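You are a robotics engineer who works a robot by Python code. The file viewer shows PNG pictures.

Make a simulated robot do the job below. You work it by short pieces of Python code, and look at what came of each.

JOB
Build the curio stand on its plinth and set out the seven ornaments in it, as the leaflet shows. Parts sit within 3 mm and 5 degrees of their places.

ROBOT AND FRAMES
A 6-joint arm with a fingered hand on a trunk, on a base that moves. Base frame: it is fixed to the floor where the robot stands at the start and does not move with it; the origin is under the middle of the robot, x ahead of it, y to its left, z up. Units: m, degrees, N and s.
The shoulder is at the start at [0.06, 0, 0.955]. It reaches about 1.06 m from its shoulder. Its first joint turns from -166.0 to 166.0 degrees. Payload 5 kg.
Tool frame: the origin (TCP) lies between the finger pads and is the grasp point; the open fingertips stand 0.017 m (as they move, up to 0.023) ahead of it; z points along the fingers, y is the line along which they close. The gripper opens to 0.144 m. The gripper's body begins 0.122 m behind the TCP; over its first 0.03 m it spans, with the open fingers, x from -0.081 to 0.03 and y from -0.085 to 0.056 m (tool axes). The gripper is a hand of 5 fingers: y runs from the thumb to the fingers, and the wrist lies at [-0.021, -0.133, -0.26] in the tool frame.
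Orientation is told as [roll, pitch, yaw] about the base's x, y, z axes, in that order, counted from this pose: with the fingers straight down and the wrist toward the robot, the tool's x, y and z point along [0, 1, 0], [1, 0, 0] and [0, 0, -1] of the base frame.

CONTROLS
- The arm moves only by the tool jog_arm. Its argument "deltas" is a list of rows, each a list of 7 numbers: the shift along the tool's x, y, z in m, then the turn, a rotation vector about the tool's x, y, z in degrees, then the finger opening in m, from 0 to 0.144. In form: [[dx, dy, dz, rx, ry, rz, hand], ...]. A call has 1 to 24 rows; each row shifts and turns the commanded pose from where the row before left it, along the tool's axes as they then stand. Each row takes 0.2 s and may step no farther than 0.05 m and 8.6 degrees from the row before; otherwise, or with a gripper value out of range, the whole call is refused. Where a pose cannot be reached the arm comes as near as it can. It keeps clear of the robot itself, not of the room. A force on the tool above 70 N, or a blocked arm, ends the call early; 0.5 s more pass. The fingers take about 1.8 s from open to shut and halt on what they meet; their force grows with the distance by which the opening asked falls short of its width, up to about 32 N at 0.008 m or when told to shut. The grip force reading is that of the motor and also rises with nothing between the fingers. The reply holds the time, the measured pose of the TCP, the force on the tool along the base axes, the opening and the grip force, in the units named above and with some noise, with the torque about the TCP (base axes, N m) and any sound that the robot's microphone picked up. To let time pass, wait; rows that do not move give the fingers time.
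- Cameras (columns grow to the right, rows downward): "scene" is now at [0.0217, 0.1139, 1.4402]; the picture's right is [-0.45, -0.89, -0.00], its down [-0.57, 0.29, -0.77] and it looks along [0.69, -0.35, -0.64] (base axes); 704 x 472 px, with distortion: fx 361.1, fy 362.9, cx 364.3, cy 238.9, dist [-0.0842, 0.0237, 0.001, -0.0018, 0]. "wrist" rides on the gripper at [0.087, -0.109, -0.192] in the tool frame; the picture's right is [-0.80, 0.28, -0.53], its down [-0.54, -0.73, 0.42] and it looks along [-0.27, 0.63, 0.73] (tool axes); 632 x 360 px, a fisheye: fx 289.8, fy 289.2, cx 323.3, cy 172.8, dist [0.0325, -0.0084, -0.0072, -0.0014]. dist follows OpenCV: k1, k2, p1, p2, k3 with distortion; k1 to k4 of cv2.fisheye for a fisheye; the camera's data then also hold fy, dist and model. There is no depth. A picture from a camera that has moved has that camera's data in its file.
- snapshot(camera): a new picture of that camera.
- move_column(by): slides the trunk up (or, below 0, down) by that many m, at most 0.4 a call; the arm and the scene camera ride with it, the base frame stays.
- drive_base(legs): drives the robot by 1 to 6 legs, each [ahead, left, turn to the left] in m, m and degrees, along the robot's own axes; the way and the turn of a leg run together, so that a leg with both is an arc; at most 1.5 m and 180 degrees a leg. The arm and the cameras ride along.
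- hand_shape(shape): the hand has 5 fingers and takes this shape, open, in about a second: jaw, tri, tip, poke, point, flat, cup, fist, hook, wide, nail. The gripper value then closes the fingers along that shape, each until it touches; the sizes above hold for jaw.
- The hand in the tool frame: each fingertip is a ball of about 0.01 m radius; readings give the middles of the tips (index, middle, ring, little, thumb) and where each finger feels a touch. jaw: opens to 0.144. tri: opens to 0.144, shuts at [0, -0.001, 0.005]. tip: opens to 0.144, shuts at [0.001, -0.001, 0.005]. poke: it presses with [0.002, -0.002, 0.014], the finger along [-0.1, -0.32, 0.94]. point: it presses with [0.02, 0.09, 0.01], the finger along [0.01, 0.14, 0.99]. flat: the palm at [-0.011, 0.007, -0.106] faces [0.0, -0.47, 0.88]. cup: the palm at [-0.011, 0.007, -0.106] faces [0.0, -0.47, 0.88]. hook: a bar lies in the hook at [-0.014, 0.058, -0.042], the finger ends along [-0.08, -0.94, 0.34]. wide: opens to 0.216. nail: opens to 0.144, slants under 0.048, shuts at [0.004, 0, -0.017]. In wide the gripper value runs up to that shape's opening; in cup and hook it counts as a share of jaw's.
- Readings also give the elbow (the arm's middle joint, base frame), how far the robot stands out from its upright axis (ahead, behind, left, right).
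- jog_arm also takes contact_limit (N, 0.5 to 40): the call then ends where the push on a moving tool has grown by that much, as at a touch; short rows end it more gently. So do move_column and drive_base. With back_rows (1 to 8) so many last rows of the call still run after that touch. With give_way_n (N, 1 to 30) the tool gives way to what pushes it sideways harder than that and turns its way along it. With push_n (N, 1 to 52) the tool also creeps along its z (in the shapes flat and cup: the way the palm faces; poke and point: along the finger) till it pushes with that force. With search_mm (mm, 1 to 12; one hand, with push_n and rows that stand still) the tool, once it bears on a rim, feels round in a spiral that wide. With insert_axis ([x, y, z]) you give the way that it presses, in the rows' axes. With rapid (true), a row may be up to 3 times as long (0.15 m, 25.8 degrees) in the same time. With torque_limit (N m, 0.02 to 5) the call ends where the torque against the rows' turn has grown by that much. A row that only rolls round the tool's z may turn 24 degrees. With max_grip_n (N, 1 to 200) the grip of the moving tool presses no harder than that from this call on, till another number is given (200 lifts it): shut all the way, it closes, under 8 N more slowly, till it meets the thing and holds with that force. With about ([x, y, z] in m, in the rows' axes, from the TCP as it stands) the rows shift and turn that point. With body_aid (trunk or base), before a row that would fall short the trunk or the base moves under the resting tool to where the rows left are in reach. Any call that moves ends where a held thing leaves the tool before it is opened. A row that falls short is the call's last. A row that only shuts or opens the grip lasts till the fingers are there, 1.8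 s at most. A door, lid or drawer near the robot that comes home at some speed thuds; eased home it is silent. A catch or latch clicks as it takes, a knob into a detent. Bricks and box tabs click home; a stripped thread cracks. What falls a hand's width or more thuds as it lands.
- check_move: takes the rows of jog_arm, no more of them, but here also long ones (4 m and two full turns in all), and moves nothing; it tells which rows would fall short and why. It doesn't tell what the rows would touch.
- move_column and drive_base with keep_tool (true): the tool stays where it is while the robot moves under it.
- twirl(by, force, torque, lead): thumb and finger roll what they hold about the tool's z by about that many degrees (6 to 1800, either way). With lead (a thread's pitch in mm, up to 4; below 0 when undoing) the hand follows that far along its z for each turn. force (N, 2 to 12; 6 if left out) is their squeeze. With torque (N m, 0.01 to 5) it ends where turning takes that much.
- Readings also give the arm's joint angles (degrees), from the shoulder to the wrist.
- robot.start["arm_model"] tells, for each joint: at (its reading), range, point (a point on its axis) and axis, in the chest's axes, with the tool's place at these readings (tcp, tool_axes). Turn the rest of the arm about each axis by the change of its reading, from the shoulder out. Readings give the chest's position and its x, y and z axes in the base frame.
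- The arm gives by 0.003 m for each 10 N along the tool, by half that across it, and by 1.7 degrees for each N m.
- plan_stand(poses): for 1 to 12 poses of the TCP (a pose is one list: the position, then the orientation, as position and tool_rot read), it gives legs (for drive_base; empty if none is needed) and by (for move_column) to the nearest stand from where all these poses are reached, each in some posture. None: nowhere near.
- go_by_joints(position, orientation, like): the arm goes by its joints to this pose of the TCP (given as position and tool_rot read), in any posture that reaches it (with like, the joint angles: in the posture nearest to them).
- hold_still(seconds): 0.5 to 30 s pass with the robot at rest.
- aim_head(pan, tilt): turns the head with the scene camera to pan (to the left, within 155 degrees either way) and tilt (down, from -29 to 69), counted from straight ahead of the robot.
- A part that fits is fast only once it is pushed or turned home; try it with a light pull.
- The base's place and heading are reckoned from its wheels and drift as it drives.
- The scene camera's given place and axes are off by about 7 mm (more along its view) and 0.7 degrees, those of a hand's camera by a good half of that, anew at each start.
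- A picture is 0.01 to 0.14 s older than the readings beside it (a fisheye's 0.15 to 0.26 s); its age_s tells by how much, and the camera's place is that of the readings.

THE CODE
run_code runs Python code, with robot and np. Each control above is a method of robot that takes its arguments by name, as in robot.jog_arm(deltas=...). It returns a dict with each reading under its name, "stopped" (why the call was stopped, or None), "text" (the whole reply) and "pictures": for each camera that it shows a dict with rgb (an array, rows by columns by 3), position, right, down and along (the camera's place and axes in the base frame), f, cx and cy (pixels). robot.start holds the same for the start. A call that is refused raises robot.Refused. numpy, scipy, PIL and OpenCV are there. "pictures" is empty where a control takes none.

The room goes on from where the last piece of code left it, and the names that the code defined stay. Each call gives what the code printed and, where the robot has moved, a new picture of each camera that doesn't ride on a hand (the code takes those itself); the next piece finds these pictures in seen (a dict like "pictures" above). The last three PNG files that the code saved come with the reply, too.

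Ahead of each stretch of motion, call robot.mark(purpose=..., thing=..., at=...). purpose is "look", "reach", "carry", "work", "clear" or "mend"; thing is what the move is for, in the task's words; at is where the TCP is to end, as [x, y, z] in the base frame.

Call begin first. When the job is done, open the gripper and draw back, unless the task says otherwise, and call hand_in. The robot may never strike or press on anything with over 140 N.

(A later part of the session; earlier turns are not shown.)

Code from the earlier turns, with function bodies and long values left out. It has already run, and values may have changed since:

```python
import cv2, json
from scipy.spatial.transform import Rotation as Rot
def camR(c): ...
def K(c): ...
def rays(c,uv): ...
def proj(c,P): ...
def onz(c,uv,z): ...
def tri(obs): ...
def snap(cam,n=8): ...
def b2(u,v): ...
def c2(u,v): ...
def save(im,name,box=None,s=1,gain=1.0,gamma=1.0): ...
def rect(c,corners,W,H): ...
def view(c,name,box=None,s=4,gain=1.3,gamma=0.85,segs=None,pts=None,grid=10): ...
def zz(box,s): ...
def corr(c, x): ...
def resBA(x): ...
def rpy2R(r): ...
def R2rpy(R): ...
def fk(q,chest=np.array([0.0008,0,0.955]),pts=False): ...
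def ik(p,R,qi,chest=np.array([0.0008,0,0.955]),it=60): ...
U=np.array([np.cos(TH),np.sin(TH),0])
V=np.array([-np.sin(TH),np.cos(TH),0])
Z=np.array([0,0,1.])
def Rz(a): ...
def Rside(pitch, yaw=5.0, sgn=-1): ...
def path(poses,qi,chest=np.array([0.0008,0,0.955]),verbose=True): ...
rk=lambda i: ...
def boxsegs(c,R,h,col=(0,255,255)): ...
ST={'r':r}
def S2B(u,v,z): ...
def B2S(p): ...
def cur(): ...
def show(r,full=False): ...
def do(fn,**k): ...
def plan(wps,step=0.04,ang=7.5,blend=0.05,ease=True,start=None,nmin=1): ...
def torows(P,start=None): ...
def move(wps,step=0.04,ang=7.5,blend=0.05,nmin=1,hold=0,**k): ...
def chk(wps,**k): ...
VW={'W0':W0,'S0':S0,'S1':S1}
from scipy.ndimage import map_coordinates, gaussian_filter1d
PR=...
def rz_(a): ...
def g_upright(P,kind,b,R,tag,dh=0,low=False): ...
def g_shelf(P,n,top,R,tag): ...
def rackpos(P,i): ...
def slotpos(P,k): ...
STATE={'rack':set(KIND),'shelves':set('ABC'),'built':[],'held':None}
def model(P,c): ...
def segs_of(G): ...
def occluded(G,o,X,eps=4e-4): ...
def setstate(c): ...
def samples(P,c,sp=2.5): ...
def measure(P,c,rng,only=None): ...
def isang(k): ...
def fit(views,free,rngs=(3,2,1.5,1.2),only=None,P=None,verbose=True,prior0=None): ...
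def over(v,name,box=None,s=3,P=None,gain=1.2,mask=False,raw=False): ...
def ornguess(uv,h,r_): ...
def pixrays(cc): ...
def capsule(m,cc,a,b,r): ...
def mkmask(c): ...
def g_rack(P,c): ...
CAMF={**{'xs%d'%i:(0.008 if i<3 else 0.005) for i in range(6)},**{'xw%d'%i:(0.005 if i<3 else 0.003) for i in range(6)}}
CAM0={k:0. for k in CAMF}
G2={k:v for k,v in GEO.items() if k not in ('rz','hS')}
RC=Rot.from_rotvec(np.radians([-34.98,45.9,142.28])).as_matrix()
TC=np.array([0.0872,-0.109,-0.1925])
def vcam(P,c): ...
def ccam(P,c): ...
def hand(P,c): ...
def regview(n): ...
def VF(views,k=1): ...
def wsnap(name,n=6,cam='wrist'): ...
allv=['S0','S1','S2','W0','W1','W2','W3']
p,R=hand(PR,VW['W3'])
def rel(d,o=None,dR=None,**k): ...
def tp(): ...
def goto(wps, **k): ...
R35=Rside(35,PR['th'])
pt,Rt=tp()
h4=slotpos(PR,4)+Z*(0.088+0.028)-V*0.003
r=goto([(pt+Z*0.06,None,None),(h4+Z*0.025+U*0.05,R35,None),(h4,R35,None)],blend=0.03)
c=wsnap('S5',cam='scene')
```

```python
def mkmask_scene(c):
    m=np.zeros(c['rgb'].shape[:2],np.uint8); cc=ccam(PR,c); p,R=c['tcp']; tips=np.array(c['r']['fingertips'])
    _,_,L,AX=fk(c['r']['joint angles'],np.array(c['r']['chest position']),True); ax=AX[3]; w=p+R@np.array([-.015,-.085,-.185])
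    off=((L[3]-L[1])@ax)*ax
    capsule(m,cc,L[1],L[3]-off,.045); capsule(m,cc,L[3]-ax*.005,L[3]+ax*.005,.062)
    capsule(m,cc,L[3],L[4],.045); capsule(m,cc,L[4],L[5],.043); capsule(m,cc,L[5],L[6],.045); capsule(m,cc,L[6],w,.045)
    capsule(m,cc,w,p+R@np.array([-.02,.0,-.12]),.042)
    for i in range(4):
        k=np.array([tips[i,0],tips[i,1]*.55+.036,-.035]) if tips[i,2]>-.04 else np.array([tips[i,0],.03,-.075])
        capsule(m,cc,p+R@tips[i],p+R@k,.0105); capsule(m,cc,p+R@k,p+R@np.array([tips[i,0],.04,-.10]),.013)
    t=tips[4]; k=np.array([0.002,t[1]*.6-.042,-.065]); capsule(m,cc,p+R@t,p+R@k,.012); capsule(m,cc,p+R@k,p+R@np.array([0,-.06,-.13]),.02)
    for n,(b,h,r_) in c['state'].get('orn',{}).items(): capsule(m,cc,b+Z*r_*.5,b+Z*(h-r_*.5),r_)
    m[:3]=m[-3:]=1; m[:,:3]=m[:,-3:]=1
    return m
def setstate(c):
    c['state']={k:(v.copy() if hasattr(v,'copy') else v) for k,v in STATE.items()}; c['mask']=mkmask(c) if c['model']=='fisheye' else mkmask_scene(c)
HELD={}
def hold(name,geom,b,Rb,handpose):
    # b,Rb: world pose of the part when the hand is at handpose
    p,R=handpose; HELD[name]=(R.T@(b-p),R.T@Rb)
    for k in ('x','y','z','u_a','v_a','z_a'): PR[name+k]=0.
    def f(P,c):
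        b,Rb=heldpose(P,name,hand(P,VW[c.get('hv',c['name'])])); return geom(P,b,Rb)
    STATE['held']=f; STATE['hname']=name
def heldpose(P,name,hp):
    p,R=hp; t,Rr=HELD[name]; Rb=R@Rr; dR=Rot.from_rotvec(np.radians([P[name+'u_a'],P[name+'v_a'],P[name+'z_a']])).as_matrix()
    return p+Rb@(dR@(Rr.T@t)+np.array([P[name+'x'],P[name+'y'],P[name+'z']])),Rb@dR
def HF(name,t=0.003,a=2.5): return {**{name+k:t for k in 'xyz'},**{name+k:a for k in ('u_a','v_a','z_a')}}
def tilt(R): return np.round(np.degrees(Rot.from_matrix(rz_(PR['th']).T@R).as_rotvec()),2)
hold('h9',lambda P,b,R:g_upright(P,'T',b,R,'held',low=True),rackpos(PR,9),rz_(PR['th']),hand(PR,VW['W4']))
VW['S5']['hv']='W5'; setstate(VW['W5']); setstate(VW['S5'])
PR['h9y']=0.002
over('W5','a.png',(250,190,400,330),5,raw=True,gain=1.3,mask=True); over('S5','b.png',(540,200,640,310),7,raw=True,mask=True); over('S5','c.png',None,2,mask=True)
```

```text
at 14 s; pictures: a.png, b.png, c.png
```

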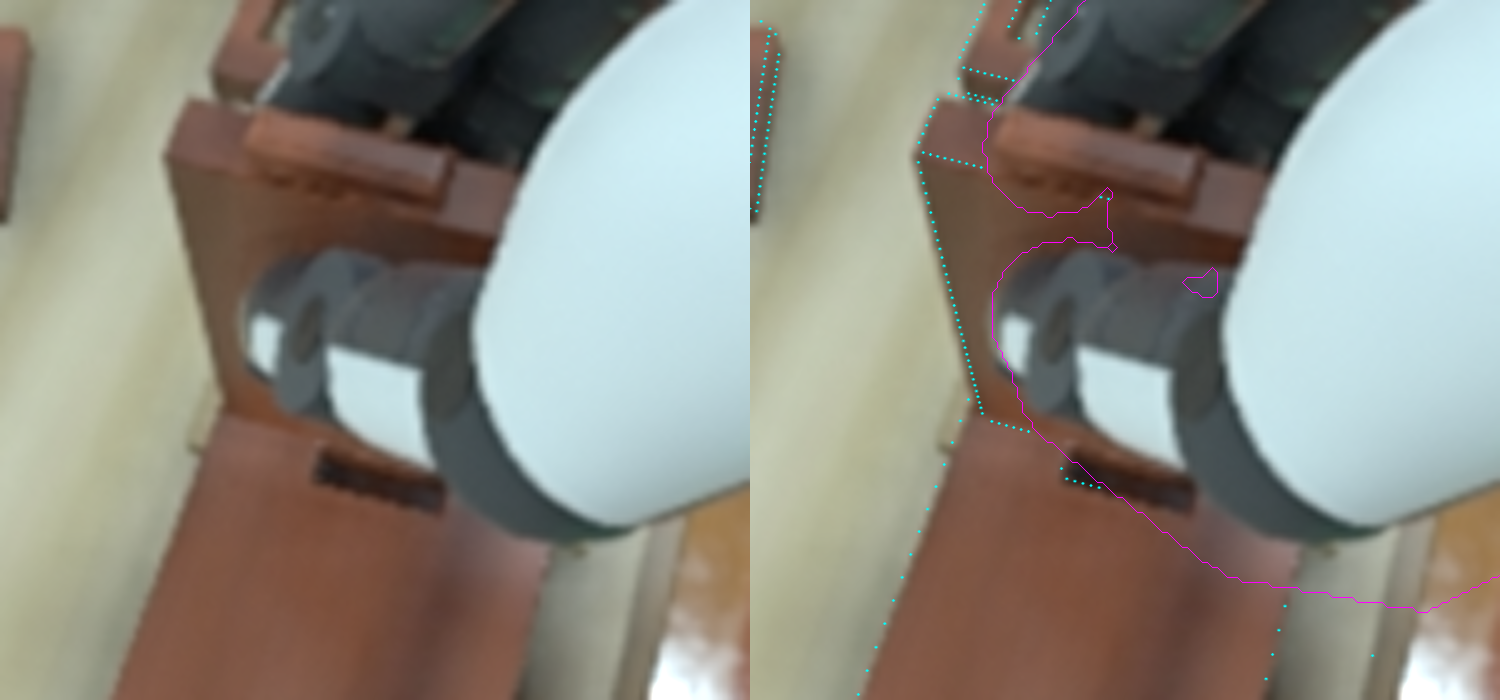

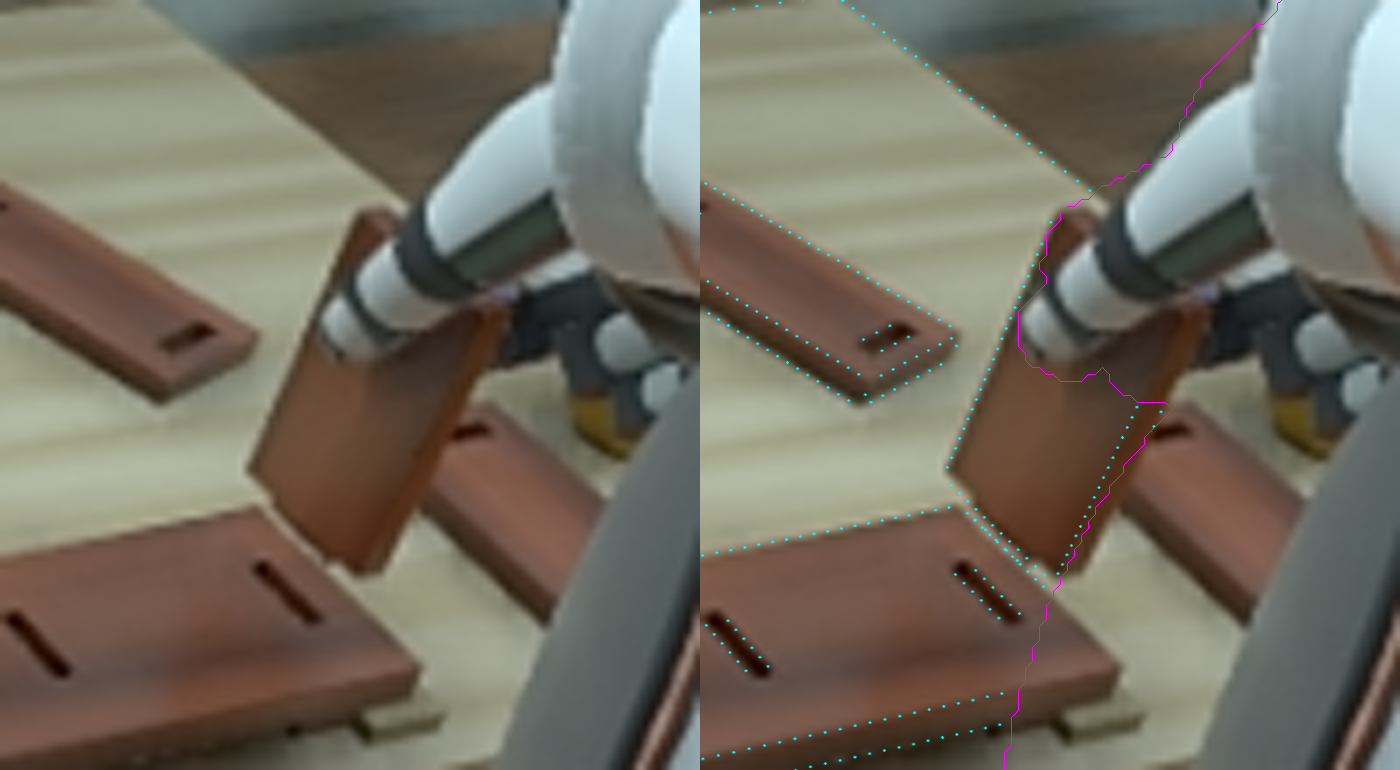

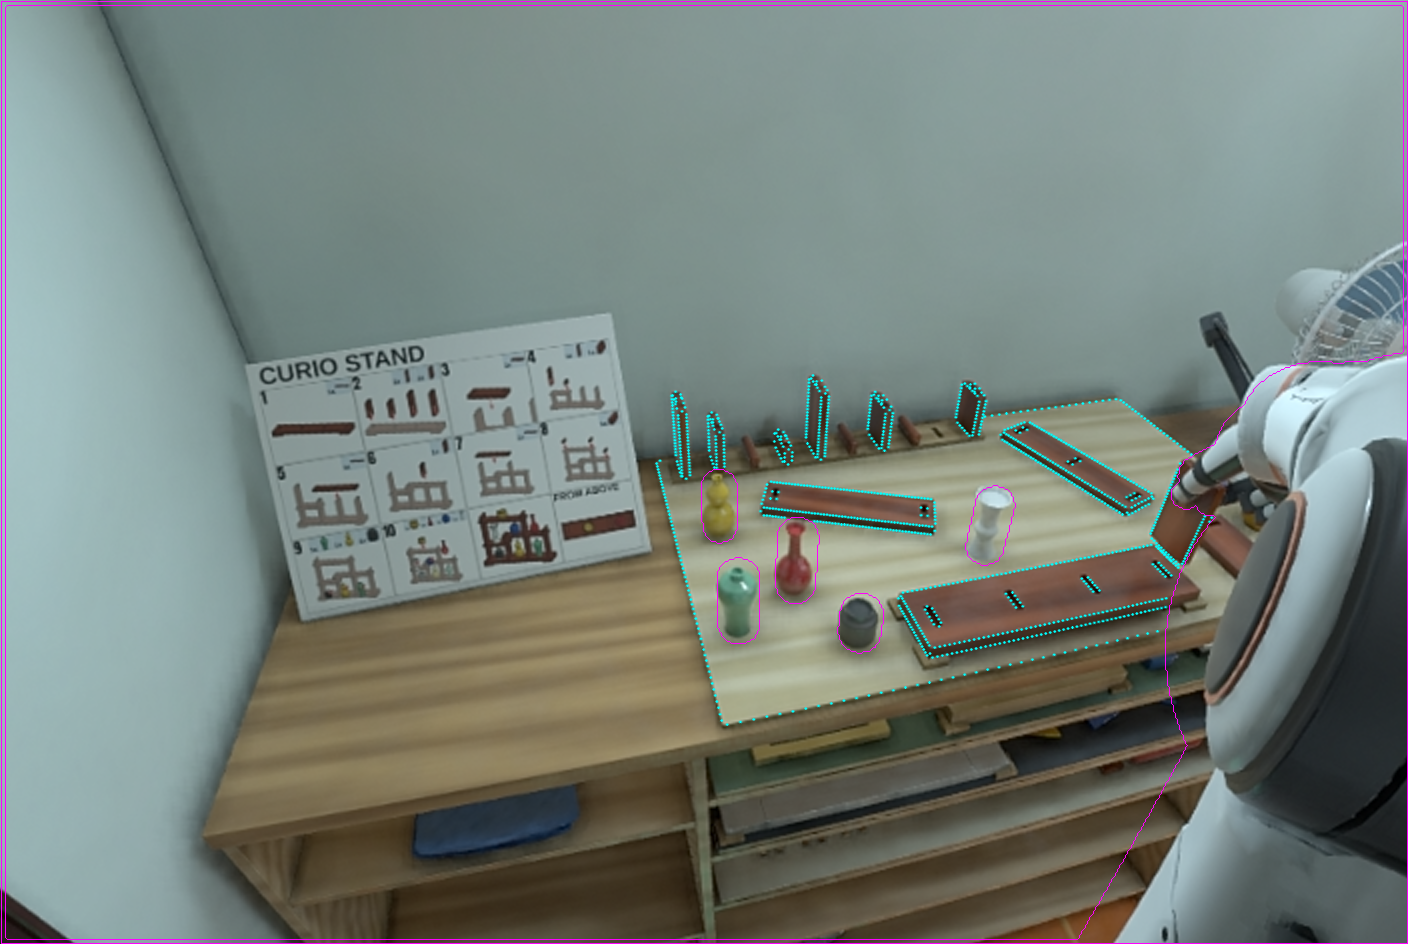

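```python
def setstate(c,keep=False):
    if not keep: c['state']={k:(v.copy() if hasattr(v,'copy') else v) for k,v in STATE.items()}
    st=c['state']; orn=st['orn']; st['orn']={}
    m=mkmask(c) if c['model']=='fisheye' else mkmask_scene(c); st['orn']=orn
    im=cv2.GaussianBlur(np.float32(c['rgb']),(0,0),0.8); R_,G_,B_=im[...,0],im[...,1],im[...,2]
    rob=np.uint8(((R_-G_)<0.07*(R_+G_))&((G_-B_)<0.035*(G_+B_)))
    m=cv2.dilate(m,np.ones((5,5),np.uint8))&rob; m=cv2.morphologyEx(m,cv2.MORPH_OPEN,np.ones((3,3),np.uint8)); m=cv2.morphologyEx(m,cv2.MORPH_CLOSE,np.ones((5,5),np.uint8))
    m=cv2.dilate(m,cv2.getStructuringElement(cv2.MORPH_ELLIPSE,(5,5)))
    for n,(b,h,r_) in orn.items(): capsule(m,ccam(PR,c),b+Z*r_*.5,b+Z*(h-r_*.5),r_)
    if c['model']=='fisheye': yy,xx=np.mgrid[:360,:632]; m[np.hypot(xx-323,yy-173)>305]=1
    m[:3]=m[-3:]=1; m[:,:3]=m[:,-3:]=1; c['mask']=m
for v in ('W5','S5','W3','W2','W1'): setstate(VW[v],keep=True)
PR['h9z']=0.001
allv=['S0','S1','S2','W0','W1','W2','W3','W5','S5']
fit(['W5','S5'],{**HF('h9'),**VF(['W5'])},rngs=(3,2,1.5),prior0=CAM0)
fit(allv,{**G2,**CAMF,**VF([v for v in allv if v[0]=='W']),**HF('h9')},rngs=(1.5,1.2,1.2),prior0=CAM0)
b,Rb=heldpose(PR,'h9',hand(PR,VW['W5'])); print('bottom - slot',B2S(b-slotpos(PR,4))*1e3,'tilt',tilt(Rb))
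over('W5','a.png',(250,190,400,330),5,raw=True,gain=1.3,mask=True); over('S5','b.png',(540,200,640,310),7,raw=True,mask=True)
```

```text
W5:530/0.24 S5:842/0.15
h9x 1.0±0.2, h9y 0.6±0.4, h9z -1.9±0.7, h9u_a 1.36±0.17, h9v_a 0.13±0.24, h9z_a 2.41±0.57, W5_0 1.3±1.0, W5_1 -3.8±0.9, W5_2 0.8±0.6, W5_3 1.1±0.3, W5_4 -1.1±0.4, W5_5 -1.6±0.3
S0:811/0.14 S1:917/0.14 S2:382/0.15 W0:710/0.19 W1:800/0.21 W2:238/0.25 W3:235/0.27 W5:515/0.20 S5:821/0.15
zm 839.9±0.4, mu0 468.3±0.5, mu1 938.7±0.6, mv0 62.6±0.6, mv1 -737.4±0.8, pu 533.0±0.5, pv -337.2±0.5, pz 864.1±0.4, PL 343.6±0.4, PW 83.5±0.2, ru 897.9±0.7, rv 28.9±0.7, hT 109.9±0.3, hM 69.8±0.4, W 54.9±0.2, sW 59.3±0.2, sz 853.9±0.4, Au 757.0±0.5, Av -171.7±0.6, Bu 772.8±0.6, Bv -529.1±0.7, Cu 550.8±0.6, Cv -621.1±0.6, PT 15.6±0.4, SL 30.8±0.3, SW 8.5±0.1, T 11.3±0.1, TL 29.5±0.4, TW 7.6±0.2, TH 5.2±0.2, sT 13.0±0.2, sE 13.9±0.1, th 5.19±0.06, pyaw -0.01±0.07, ryaw -0.08±0.08, Ayaw -24.12±0.11, Byaw -72.40±0.09, Cyaw -90.81±0.22, xs0 7.0±0.7, xs1 -14.9±0.9, xs2 7.7±0.5, xs3 -0.4±0.8, xs4 3.8±0.8, xs5 -0.5±0.4, xw0 -3.2±1.2, xw1 2.8±1.2, xw2 -1.8±1.2, xw3 -1.7±0.6, xw4 -1.9±0.6, xw5 0.6±0.5, W0_0 -0.0±1.3, W0_1 1.6±1.2, W0_2 0.6±1.1, W0_3 0.1±0.7, W0_4 -0.0±0.7, W0_5 -0.4±0.6, W1_0 -0.3±1.2, W1_1 0.2±1.2, W1_2 0.2±1.1, W1_3 -0.3±0.5, W1_4 -0.2±0.6, W1_5 0.3±0.4, W2_0 -1.2±1.3, W2_1 0.3±1.4, W2_2 -0.6±1.6, W2_3 0.3±0.6, W2_4 0.9±0.5, W2_5 0.6±0.5, W3_0 -0.4±1.4, W3_1 1.0±1.2, W3_2 -1.1±1.2, W3_3 -0.8±0.5, W3_4 -0.1±0.5, W3_5 0.8±0.5, W5_0 1.3±1.3, W5_1 -2.8±1.2, W5_2 0.6±1.1, W5_3 0.6±0.5, W5_4 -0.8±0.5, W5_5 -1.2±0.5, h9x 1.3±0.7, h9y -0.1±0.7, h9z -2.8±0.9, h9u_a 1.54±0.21, h9v_a 0.15±0.26, h9z_a 3.27±0.57
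bottom - slot [ 4.3955 -0.8935 25.9884] tilt [ 2.03 -0.14  3.46]
at 14 s; pictures: a.png, b.png
```

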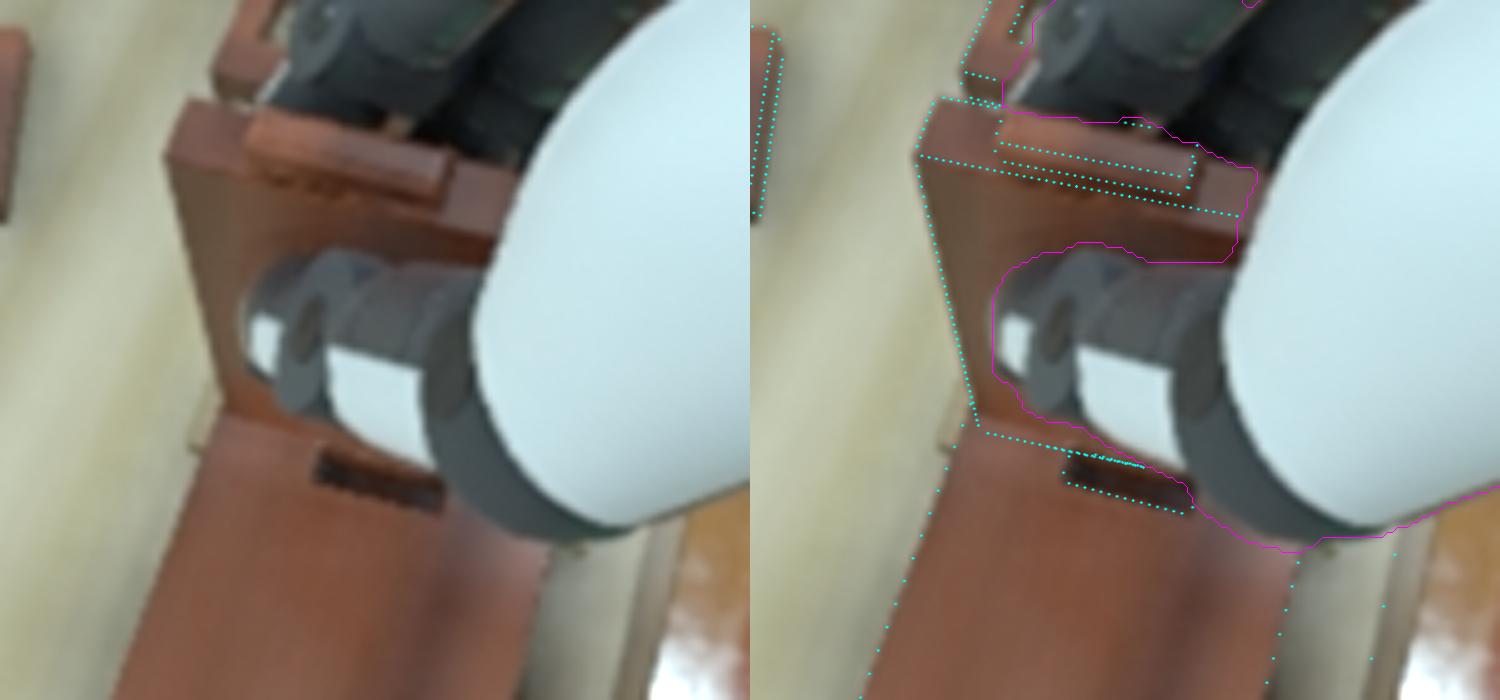

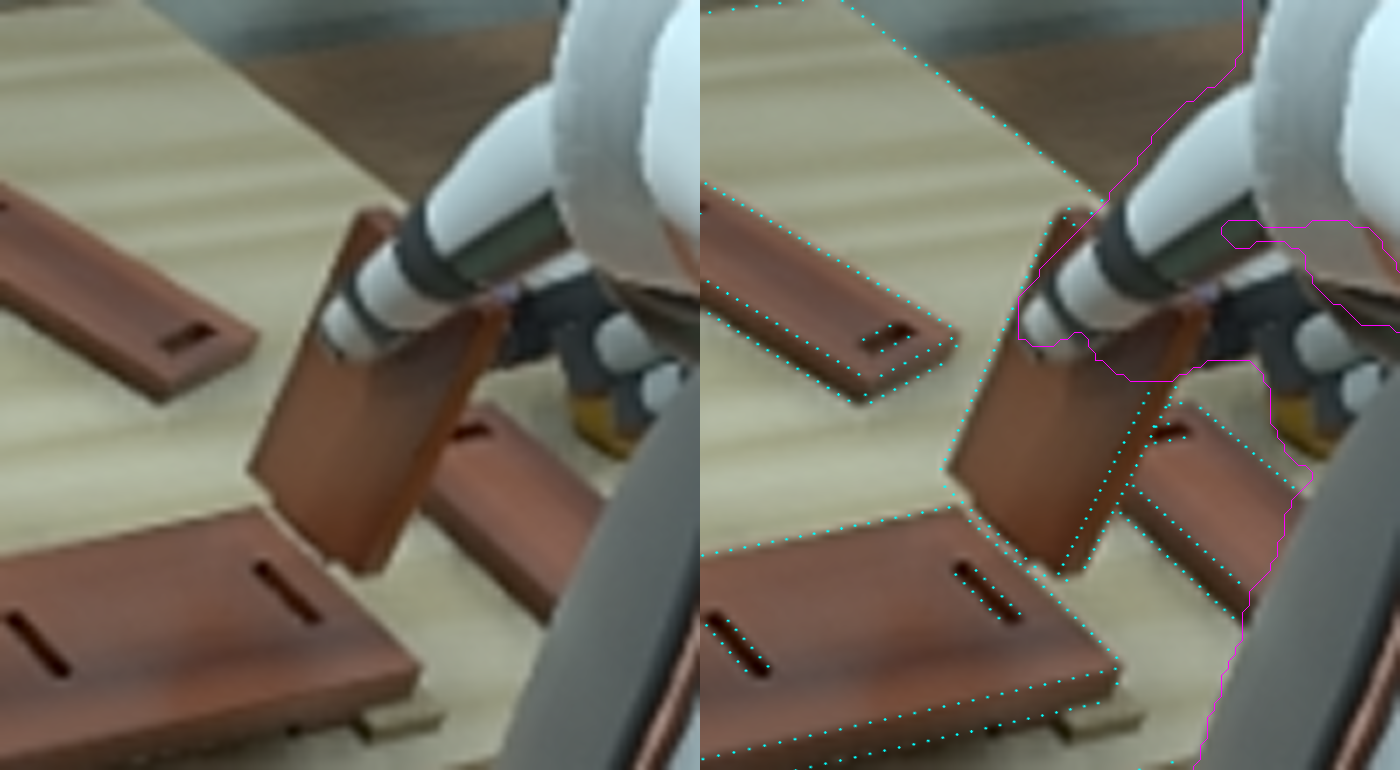

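```python
def coarse(views,free,only,P=None,rng=7,prior0=None,seed=0,ps=1.0):
    P=PR if P is None else P; ks=list(free); x=np.array([P[k] for k in ks]); sg=np.array([free[k] for k in ks]); x0=np.array([(prior0 or {}).get(k,P[k]) for k in ks])
    st=np.array([1e-3 if isang(k) else 1e-5 for k in ks]); d=np.arange(-rng,rng+.01,.25); GS=[];JS=[]
    for v in views:
        c=VW[v]; s=samples(P,c,2.0); k=np.array([only(t) for t in s['tag']],bool); s={a:b[k] for a,b in s.items()}
        if not k.any(): continue
        prof=0
        for a in (-1,0,1):
            XY=s['uv'][:,None]+s['n'][:,None]*d[None,:,None]+s['tg'][:,None]*a
            prof=prof+np.stack([map_coordinates(c['rgb'][...,k],[XY[...,1],XY[...,0]],order=3,mode='nearest') for k in range(3)],-1)/3
        g=np.linalg.norm(gaussian_filter1d(prof,1.5,axis=1,order=1,mode='nearest'),axis=2)*4
        g=np.log1p(g/6); g-=gaussian_filter1d(g,10,axis=1,mode='nearest')*.5; GS.append(g)
        def f(x):
            Pp=dict(P); Pp.update(zip(ks,x)); S=segs_of(model(Pp,c)); X=S[s['idx'],0]+(S[s['idx'],1]-S[s['idx'],0])*s['t'][:,None]
            return (proj(ccam(Pp,c),X)*s['n']).sum(1)
        r0=f(x); JS.append(np.array([(f(x+np.eye(len(x))[i]*st[i])-r0)/st[i] for i in range(len(x))]).T)
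    G=np.concatenate(GS); J=np.concatenate(JS); ii=np.arange(len(G)); rg=np.random.default_rng(seed)
    def score(D):
        k=np.clip(np.round((D@J.T+rng)*4).astype(int),0,len(d)-1); return G[ii,k].sum(1)-ps*.5*(((x+D-x0)/sg)**2).sum(1)
    D=x0-x+rg.normal(size=(20000,len(x)))*sg; D[0]=0; sc=score(D); i=np.argsort(-sc)[:300]; D=D[i]; sc=sc[i]
    for it in range(400):
        a,b=rg.integers(0,len(D),(2,len(D))); Dn=D+(D[a]-D[b])*rg.uniform(0,.6,(len(D),1))+rg.normal(size=D.shape)*sg*.03
        sn=score(Dn); k=sn>sc; D[k]=Dn[k]; sc[k]=sn[k]
    i=sc.argmax(); P.update(zip(ks,map(float,x+D[i])))
    print('coarse n',len(G),'score %.1f (was %.1f)'%(sc[i],score(np.zeros((1,len(x))))[0]),', '.join(('%s %.2f'%(k,P[k])) if isang(k) else '%s %.1f'%(k,P[k]*1e3) for k in ks))
isheld=lambda t:t.startswith('held')
for k in HF('h9'): PR[k]=0.
t,Rr=HELD['h9']; print(Rr.T@t)
hf={'h9x':.002,'h9y':.002,'h9z':.002,'h9u_a':2.,'h9v_a':1.5,'h9z_a':0.8}; h0={k:0. for k in hf}
fit(['W5'],VF(['W5']),rngs=(1.5,1.2),prior0=CAM0,only=lambda t:not isheld(t))
for it in range(2): coarse(['W5','S5'],hf,isheld,prior0=h0)
fit(['W5','S5'],hf,rngs=(1.0,1.0),prior0=h0,only=isheld)
b,Rb=heldpose(PR,'h9',hand(PR,VW['W5'])); print('bottom - slot',B2S(b-slotpos(PR,4))*1e3,'tilt',tilt(Rb))
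over('W5','a.png',(250,190,400,330),5,raw=True,gain=1.3); over('S5','b.png',(540,200,640,310),7,raw=True)
```

```text
[ 0.0007 -0.0001 -0.0872]
W5:434/0.17
W5_0 1.5±1.0, W5_1 -2.4±1.0, W5_2 0.5±0.6, W5_3 0.5±0.4, W5_4 -0.7±0.4, W5_5 -1.3±0.4
coarse n 188 score 201.8 (was 119.2) h9x 0.8, h9y 1.6, h9z -1.6, h9u_a -0.30, h9v_a -0.29, h9z_a 0.32
coarse n 216 score 237.6 (was 227.8) h9x 2.0, h9y -0.4, h9z -3.7, h9u_a -2.21, h9v_a -1.68, h9z_a 0.77
W5:92/0.35 S5:47/0.33
h9x 1.2±0.4, h9y 1.0±0.7, h9z -1.9±1.0, h9u_a -1.16±0.40, h9v_a -0.60±0.44, h9z_a 0.43±0.43
bottom - slot [ 5.5051 -3.8034 26.9225] tilt [-0.68 -0.88  0.59]
at 14 s; pictures: a.png, b.png
```

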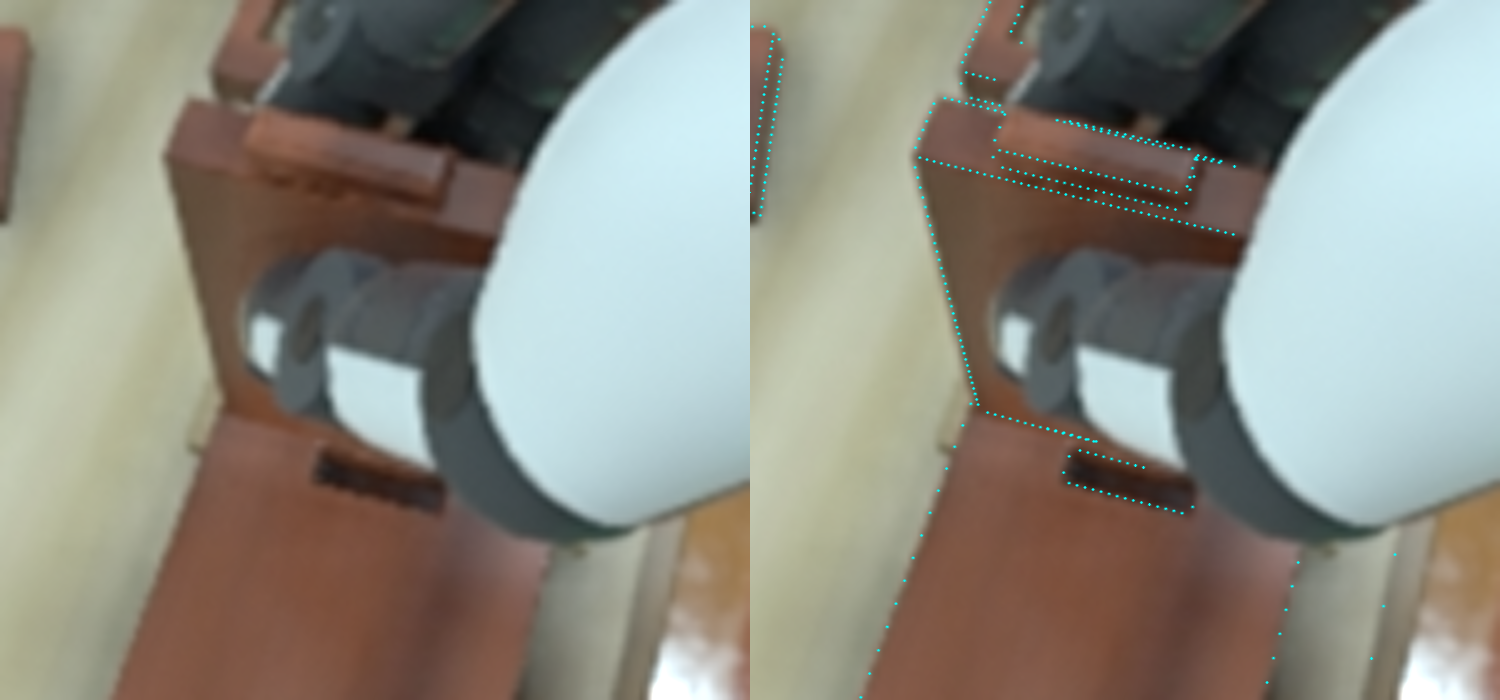

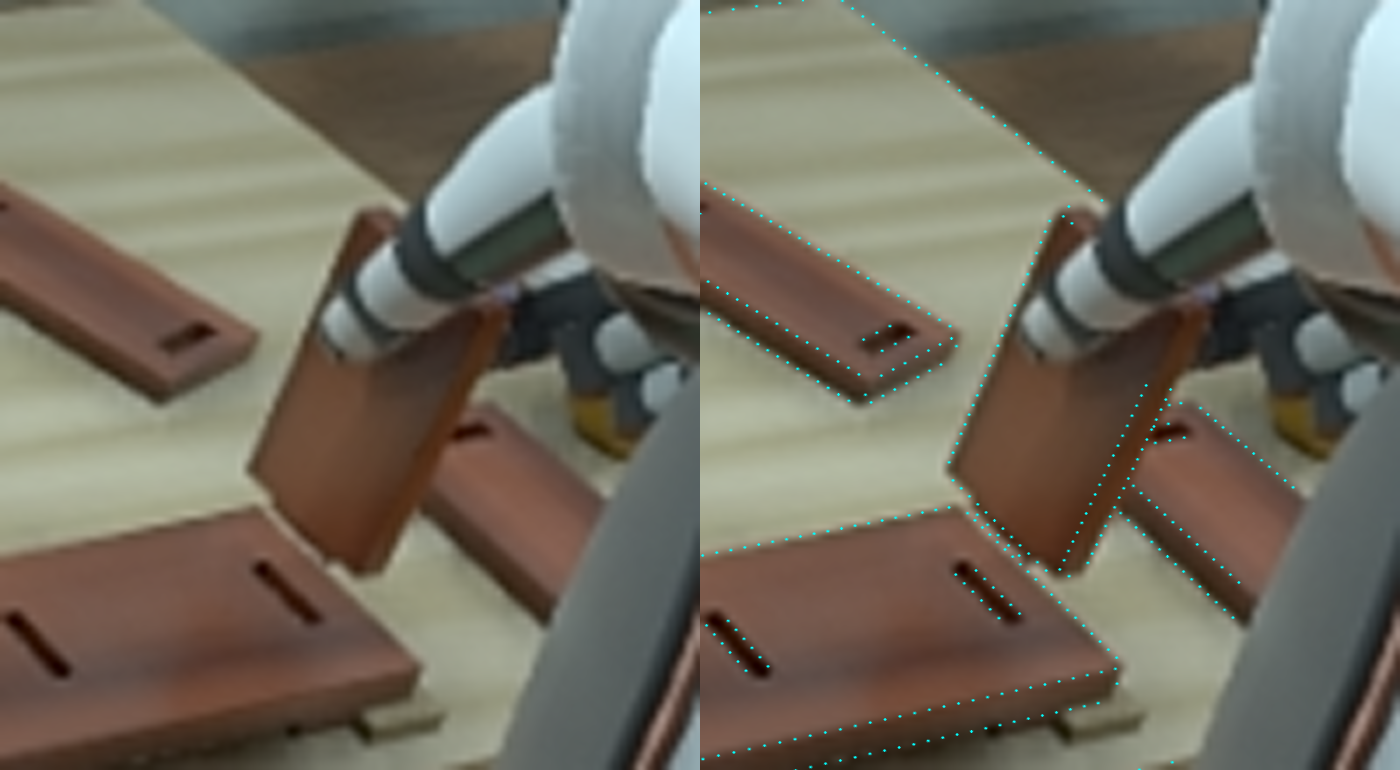

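```python
def align(view_,tgt,Rt,**k):
    hp=hand(PR,VW[view_]); b,Rb=heldpose(PR,STATE['hname'],hp); dR=Rt@Rb.T; p,R=cur()
    pn=tgt+dR@(hp[0]-b); return move([(p+pn-hp[0],dR@R,None)],**k)
NV=[5]
def look(scene=True,hf=None,h0=None,cs=False,tgt=None):
    NV[0]+=1; w='W%d'%NV[0]; vs=[w]; wsnap(w)
    if scene: s='S%d'%NV[0]; c=wsnap(s,cam='scene'); c['hv']=w; vs.append(s)
    fit([w],VF([w]),rngs=(2.5,1.5,1.2),prior0=CAM0,only=lambda t:not isheld(t))
    return vs
def report(w,tgt):
    b,Rb=heldpose(PR,STATE['hname'],hand(PR,VW[w])); print('part - target mm',np.round(B2S(b-tgt)*1e3,1),'tilt',tilt(Rb)); return b,Rb
RT=rz_(PR['th']+PR['pyaw'])
r=align('W5',slotpos(PR,4)+Z*0.010,RT,step=0.008)
vs=look(); report(vs[0],slotpos(PR,4))
fit(['W5','S5']+vs,{**hf,**VF(['W5',vs[0]])},rngs=(1.2,1.0,1.0),prior0={**CAM0,**h0}); report(vs[0],slotpos(PR,4))
print(r['chest position'],VW['W5']['r']['chest position'])
over(vs[0],'a.png',(250,190,400,330),5,raw=True,gain=1.3); over(vs[1],'b.png',(540,200,640,310),7,raw=True)
```

```text
t 15.5 stop None S [ 0.5266 -0.4885  0.9619] rot [34.1, 1.0, -85.5] F [-0.6, -0.1, -0.9] T [-0.01, 0.0, -0.01] open 0.0059 grip 18.2 q [44.1, 5.9, 0.0, 108.5, -15.3, 20.9, 56.3]
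    {'touch': [[0.0125, 0.0031, 0.0054], [-0.0134, 0.004, 0.0053], None, None, [0.0009, -0.0082, 0.004]], "joints allow a turn about the tool's z of": [200.0, 0.0]}
    err mm [-2.4  0.6  0.2] deg [0.13 0.32 0.12]
W6:448/0.19
W6_0 3.0±1.1, W6_1 -1.2±0.9, W6_2 -0.4±0.6, W6_3 -0.6±0.3, W6_4 -1.3±0.4, W6_5 -1.0±0.3
part - target mm [-2.7  0.2 10.8] tilt [0.16 0.26 0.04]
W5:546/0.20 S5:828/0.15 W6:543/0.19 S6:819/0.15
h9x 1.1±0.2, h9y 1.5±0.3, h9z -1.4±0.6, h9u_a -0.69±0.14, h9v_a -0.82±0.18, h9z_a 0.45±0.29, W5_0 1.2±1.0, W5_1 -3.0±0.9, W5_2 0.6±0.6, W5_3 0.7±0.4, W5_4 -0.9±0.4, W5_5 -1.1±0.3, W6_0 2.9±1.0, W6_1 -0.9±0.8, W6_2 -0.5±0.6, W6_3 -0.7±0.3, W6_4 -1.4±0.4, W6_5 -1.2±0.3
part - target mm [-2.4  1.4 11.5] tilt [0.64 0.06 0.05]
[0.0006, -0.0004, 0.9547] [0.0006, -0.0004, 0.9547]
at 16 s; pictures: scene, a.png, b.png
```

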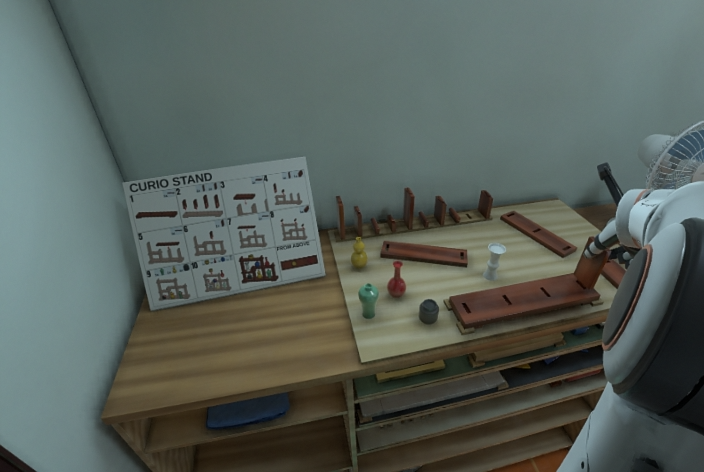

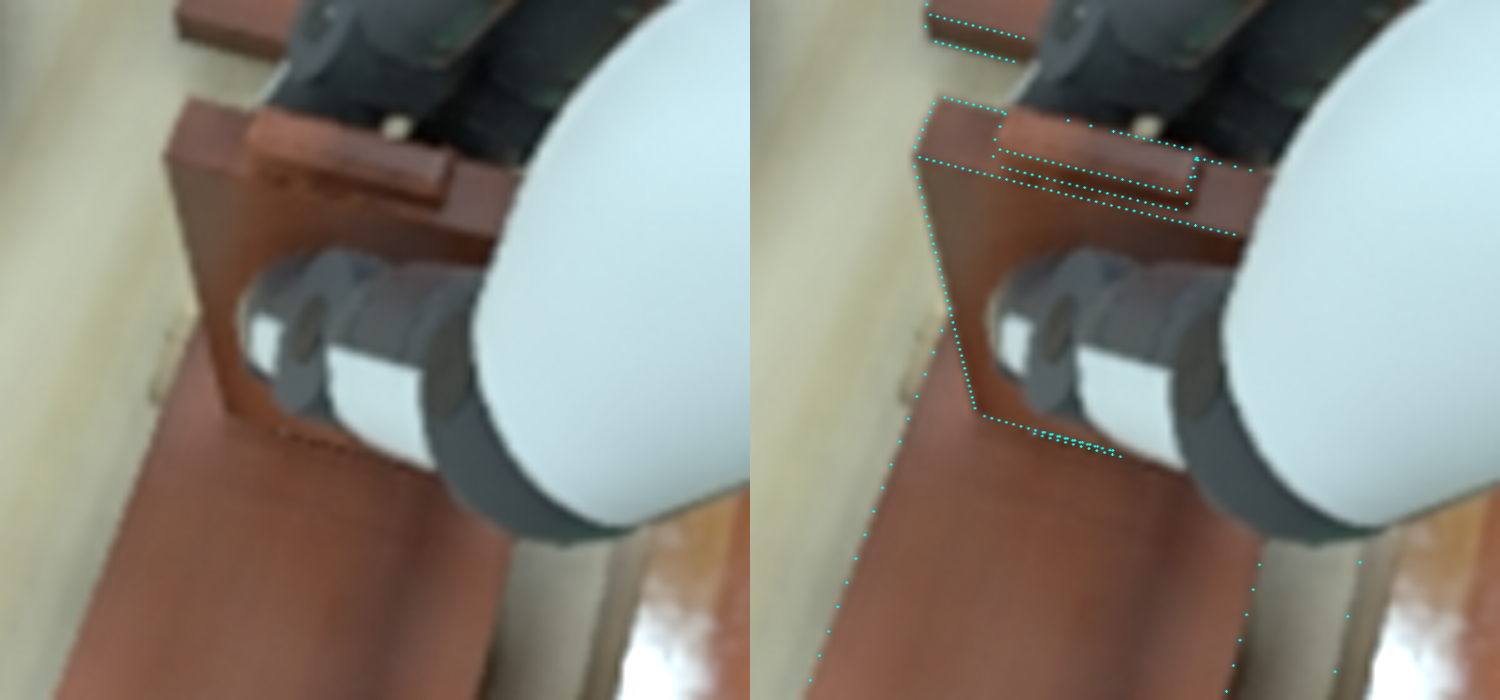

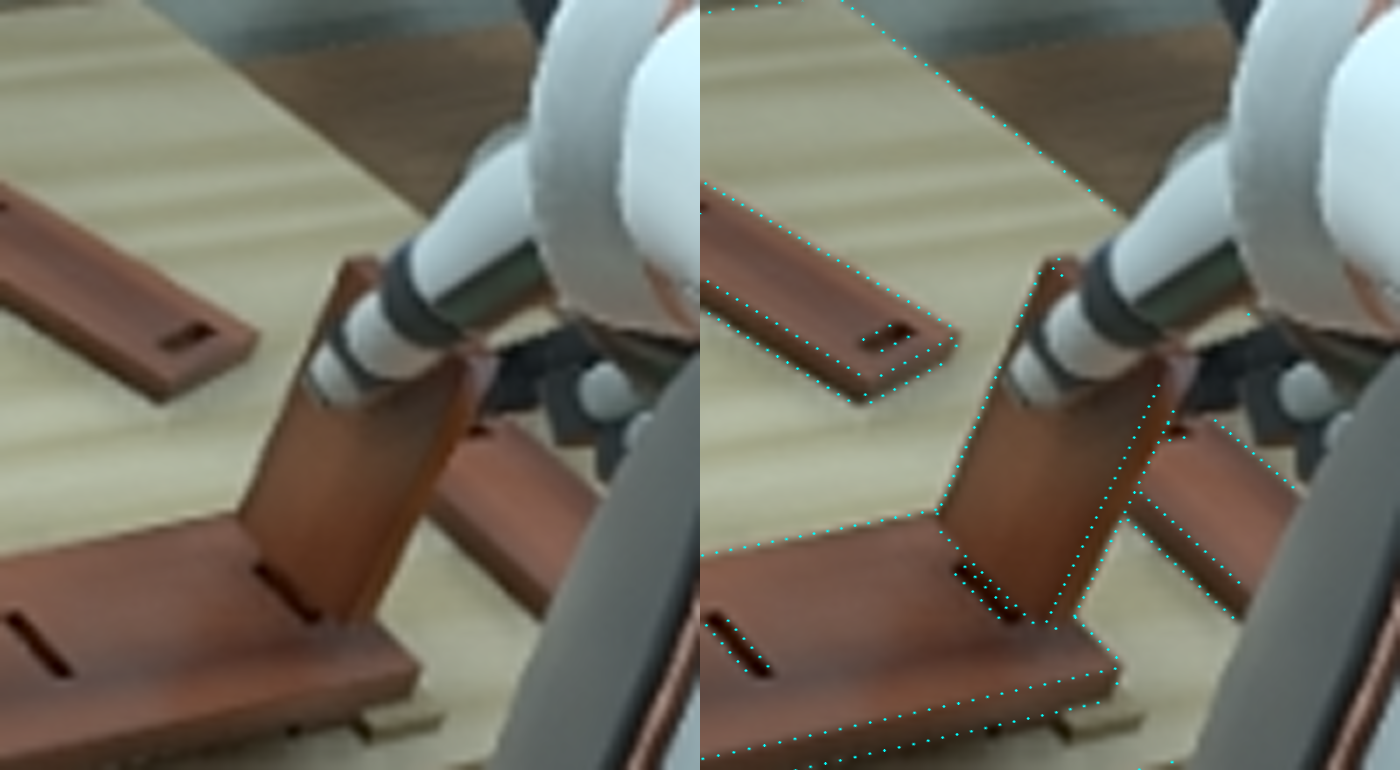

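```python
p,R=cur(); d1=S2B(0.0018,-0.0008,-0.004)
rows=torows([(p+d1*.5,R,0.),(p+d1,R,0.),(p+d1,R,0.)])
r=do(robot.jog_arm,deltas=rows); print(B2S(cur()[0]-p)*1e3)
vs=look(); report(vs[0],slotpos(PR,4))
```

```text
t 16.4 stop None S [ 0.5297 -0.4888  0.9578] rot [34.1, 1.0, -85.4] F [-0.2, -0.3, -0.2] T [0.0, -0.02, 0.0] open 0.0059 grip 18.6 q [44.0, 6.3, 0.0, 108.5, -15.7, 20.5, 57.0]
    {'touch': [[0.0122, 0.0038, 0.006], [-0.0123, 0.0039, 0.0053], None, None, [-0.0001, -0.008, 0.0045]], "joints allow a turn about the tool's z of": [200.0, 0.0]}
[ 3.0795 -0.3698 -4.1   ]
W7:451/0.16
W7_0 -1.4±1.1, W7_1 -0.2±0.9, W7_2 0.4±0.6, W7_3 -0.2±0.3, W7_4 1.0±0.4, W7_5 0.3±0.3
part - target mm [-1.9  1.2  5.6] tilt [0.69 0.27 0.13]
at 16 s; pictures: scene
```

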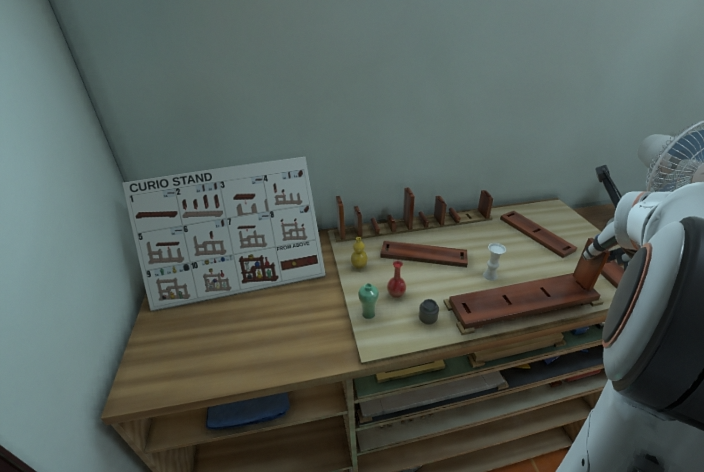

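```python
def VF(views,k=1): return {n+'_%d'%i:k*(0.003 if i<3 else 0.0015) for n in views for i in range(6)}
vv=['W5','S5','W6','S6','W7','S7']
fit(vv,{**hf,**VF(['W5','W6','W7'],2)},rngs=(2,1.5,1.2,1.0,1.0),prior0={**CAM0,**h0})
for w in ('W5','W6','W7'):
    c=VW[w]; report(w,slotpos(PR,4)); p,R=hand(PR,c)
    pf,Rf=fk(c['r']['joint angles'],np.zeros(3)); Rch=np.array(c['r']['chest axes']).T; pf=Rch@pf+c['r']['chest position']
    print('  pic',B2S(p)*1e3,R2rpy(R),'cam',B2S(c['tcp'][0])*1e3,R2rpy(c['tcp'][1]),'read',B2S(c['read'][0])*1e3,'fk',B2S(pf)*1e3)
over('W7','a.png',(100,100,420,360),4,gain=1.3); over('S7','b.png',(540,200,640,310),7,raw=True)
```

```text
W5:547/0.21 S5:825/0.15 W6:544/0.18 S6:820/0.15 W7:552/0.18 S7:815/0.15
h9x 1.2±0.2, h9y 1.4±0.3, h9z -1.5±0.5, h9u_a -0.63±0.12, h9v_a -0.85±0.15, h9z_a 0.44±0.24, W5_0 0.6±1.4, W5_1 -4.4±1.2, W5_2 0.9±0.7, W5_3 1.3±0.5, W5_4 -1.0±0.6, W5_5 -0.8±0.4, W6_0 2.2±1.4, W6_1 0.2±1.0, W6_2 -1.1±0.7, W6_3 -1.1±0.4, W6_4 -1.8±0.6, W6_5 -1.6±0.4, W7_0 -0.5±1.4, W7_1 0.2±1.1, W7_2 0.6±0.7, W7_3 -0.3±0.4, W7_4 1.4±0.6, W7_5 0.2±0.4
part - target mm [ 5.7 -2.9 27. ] tilt [-0.07 -1.21  0.67]
  pic [ 535.4833 -491.3654  979.8752] [ 35.4431   0.2557 -84.8527] cam [ 535.6431 -490.9323  978.5174] [ 35.2184   0.2269 -84.9777] read [ 533.1622 -491.8397  978.6   ] fk [ 532.8901 -491.0055  979.1547]
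part - target mm [-2.3  1.6 11.9] tilt [0.72 0.1  0.03]
  pic [ 529.4317 -488.0909  964.7561] [ 34.1225   1.0311 -85.5025] cam [ 528.2902 -487.533   962.1555] [ 34.1326   1.1663 -85.5398] read [ 526.6321 -488.4577  961.9   ] fk [ 527.5039 -487.9531  963.1357]
part - target mm [-1.8  1.4  5.4] tilt [0.7  0.23 0.1 ]
  pic [ 530.1822 -488.2258  958.3174] [ 33.9983   1.0082 -85.4265] cam [ 530.1622 -489.3175  959.416 ] [ 33.9946   0.9776 -85.3905] read [ 529.7116 -488.8275  957.8   ] fk [ 528.9697 -488.5413  959.7898]
at 16 s; pictures: a.png, b.png
```

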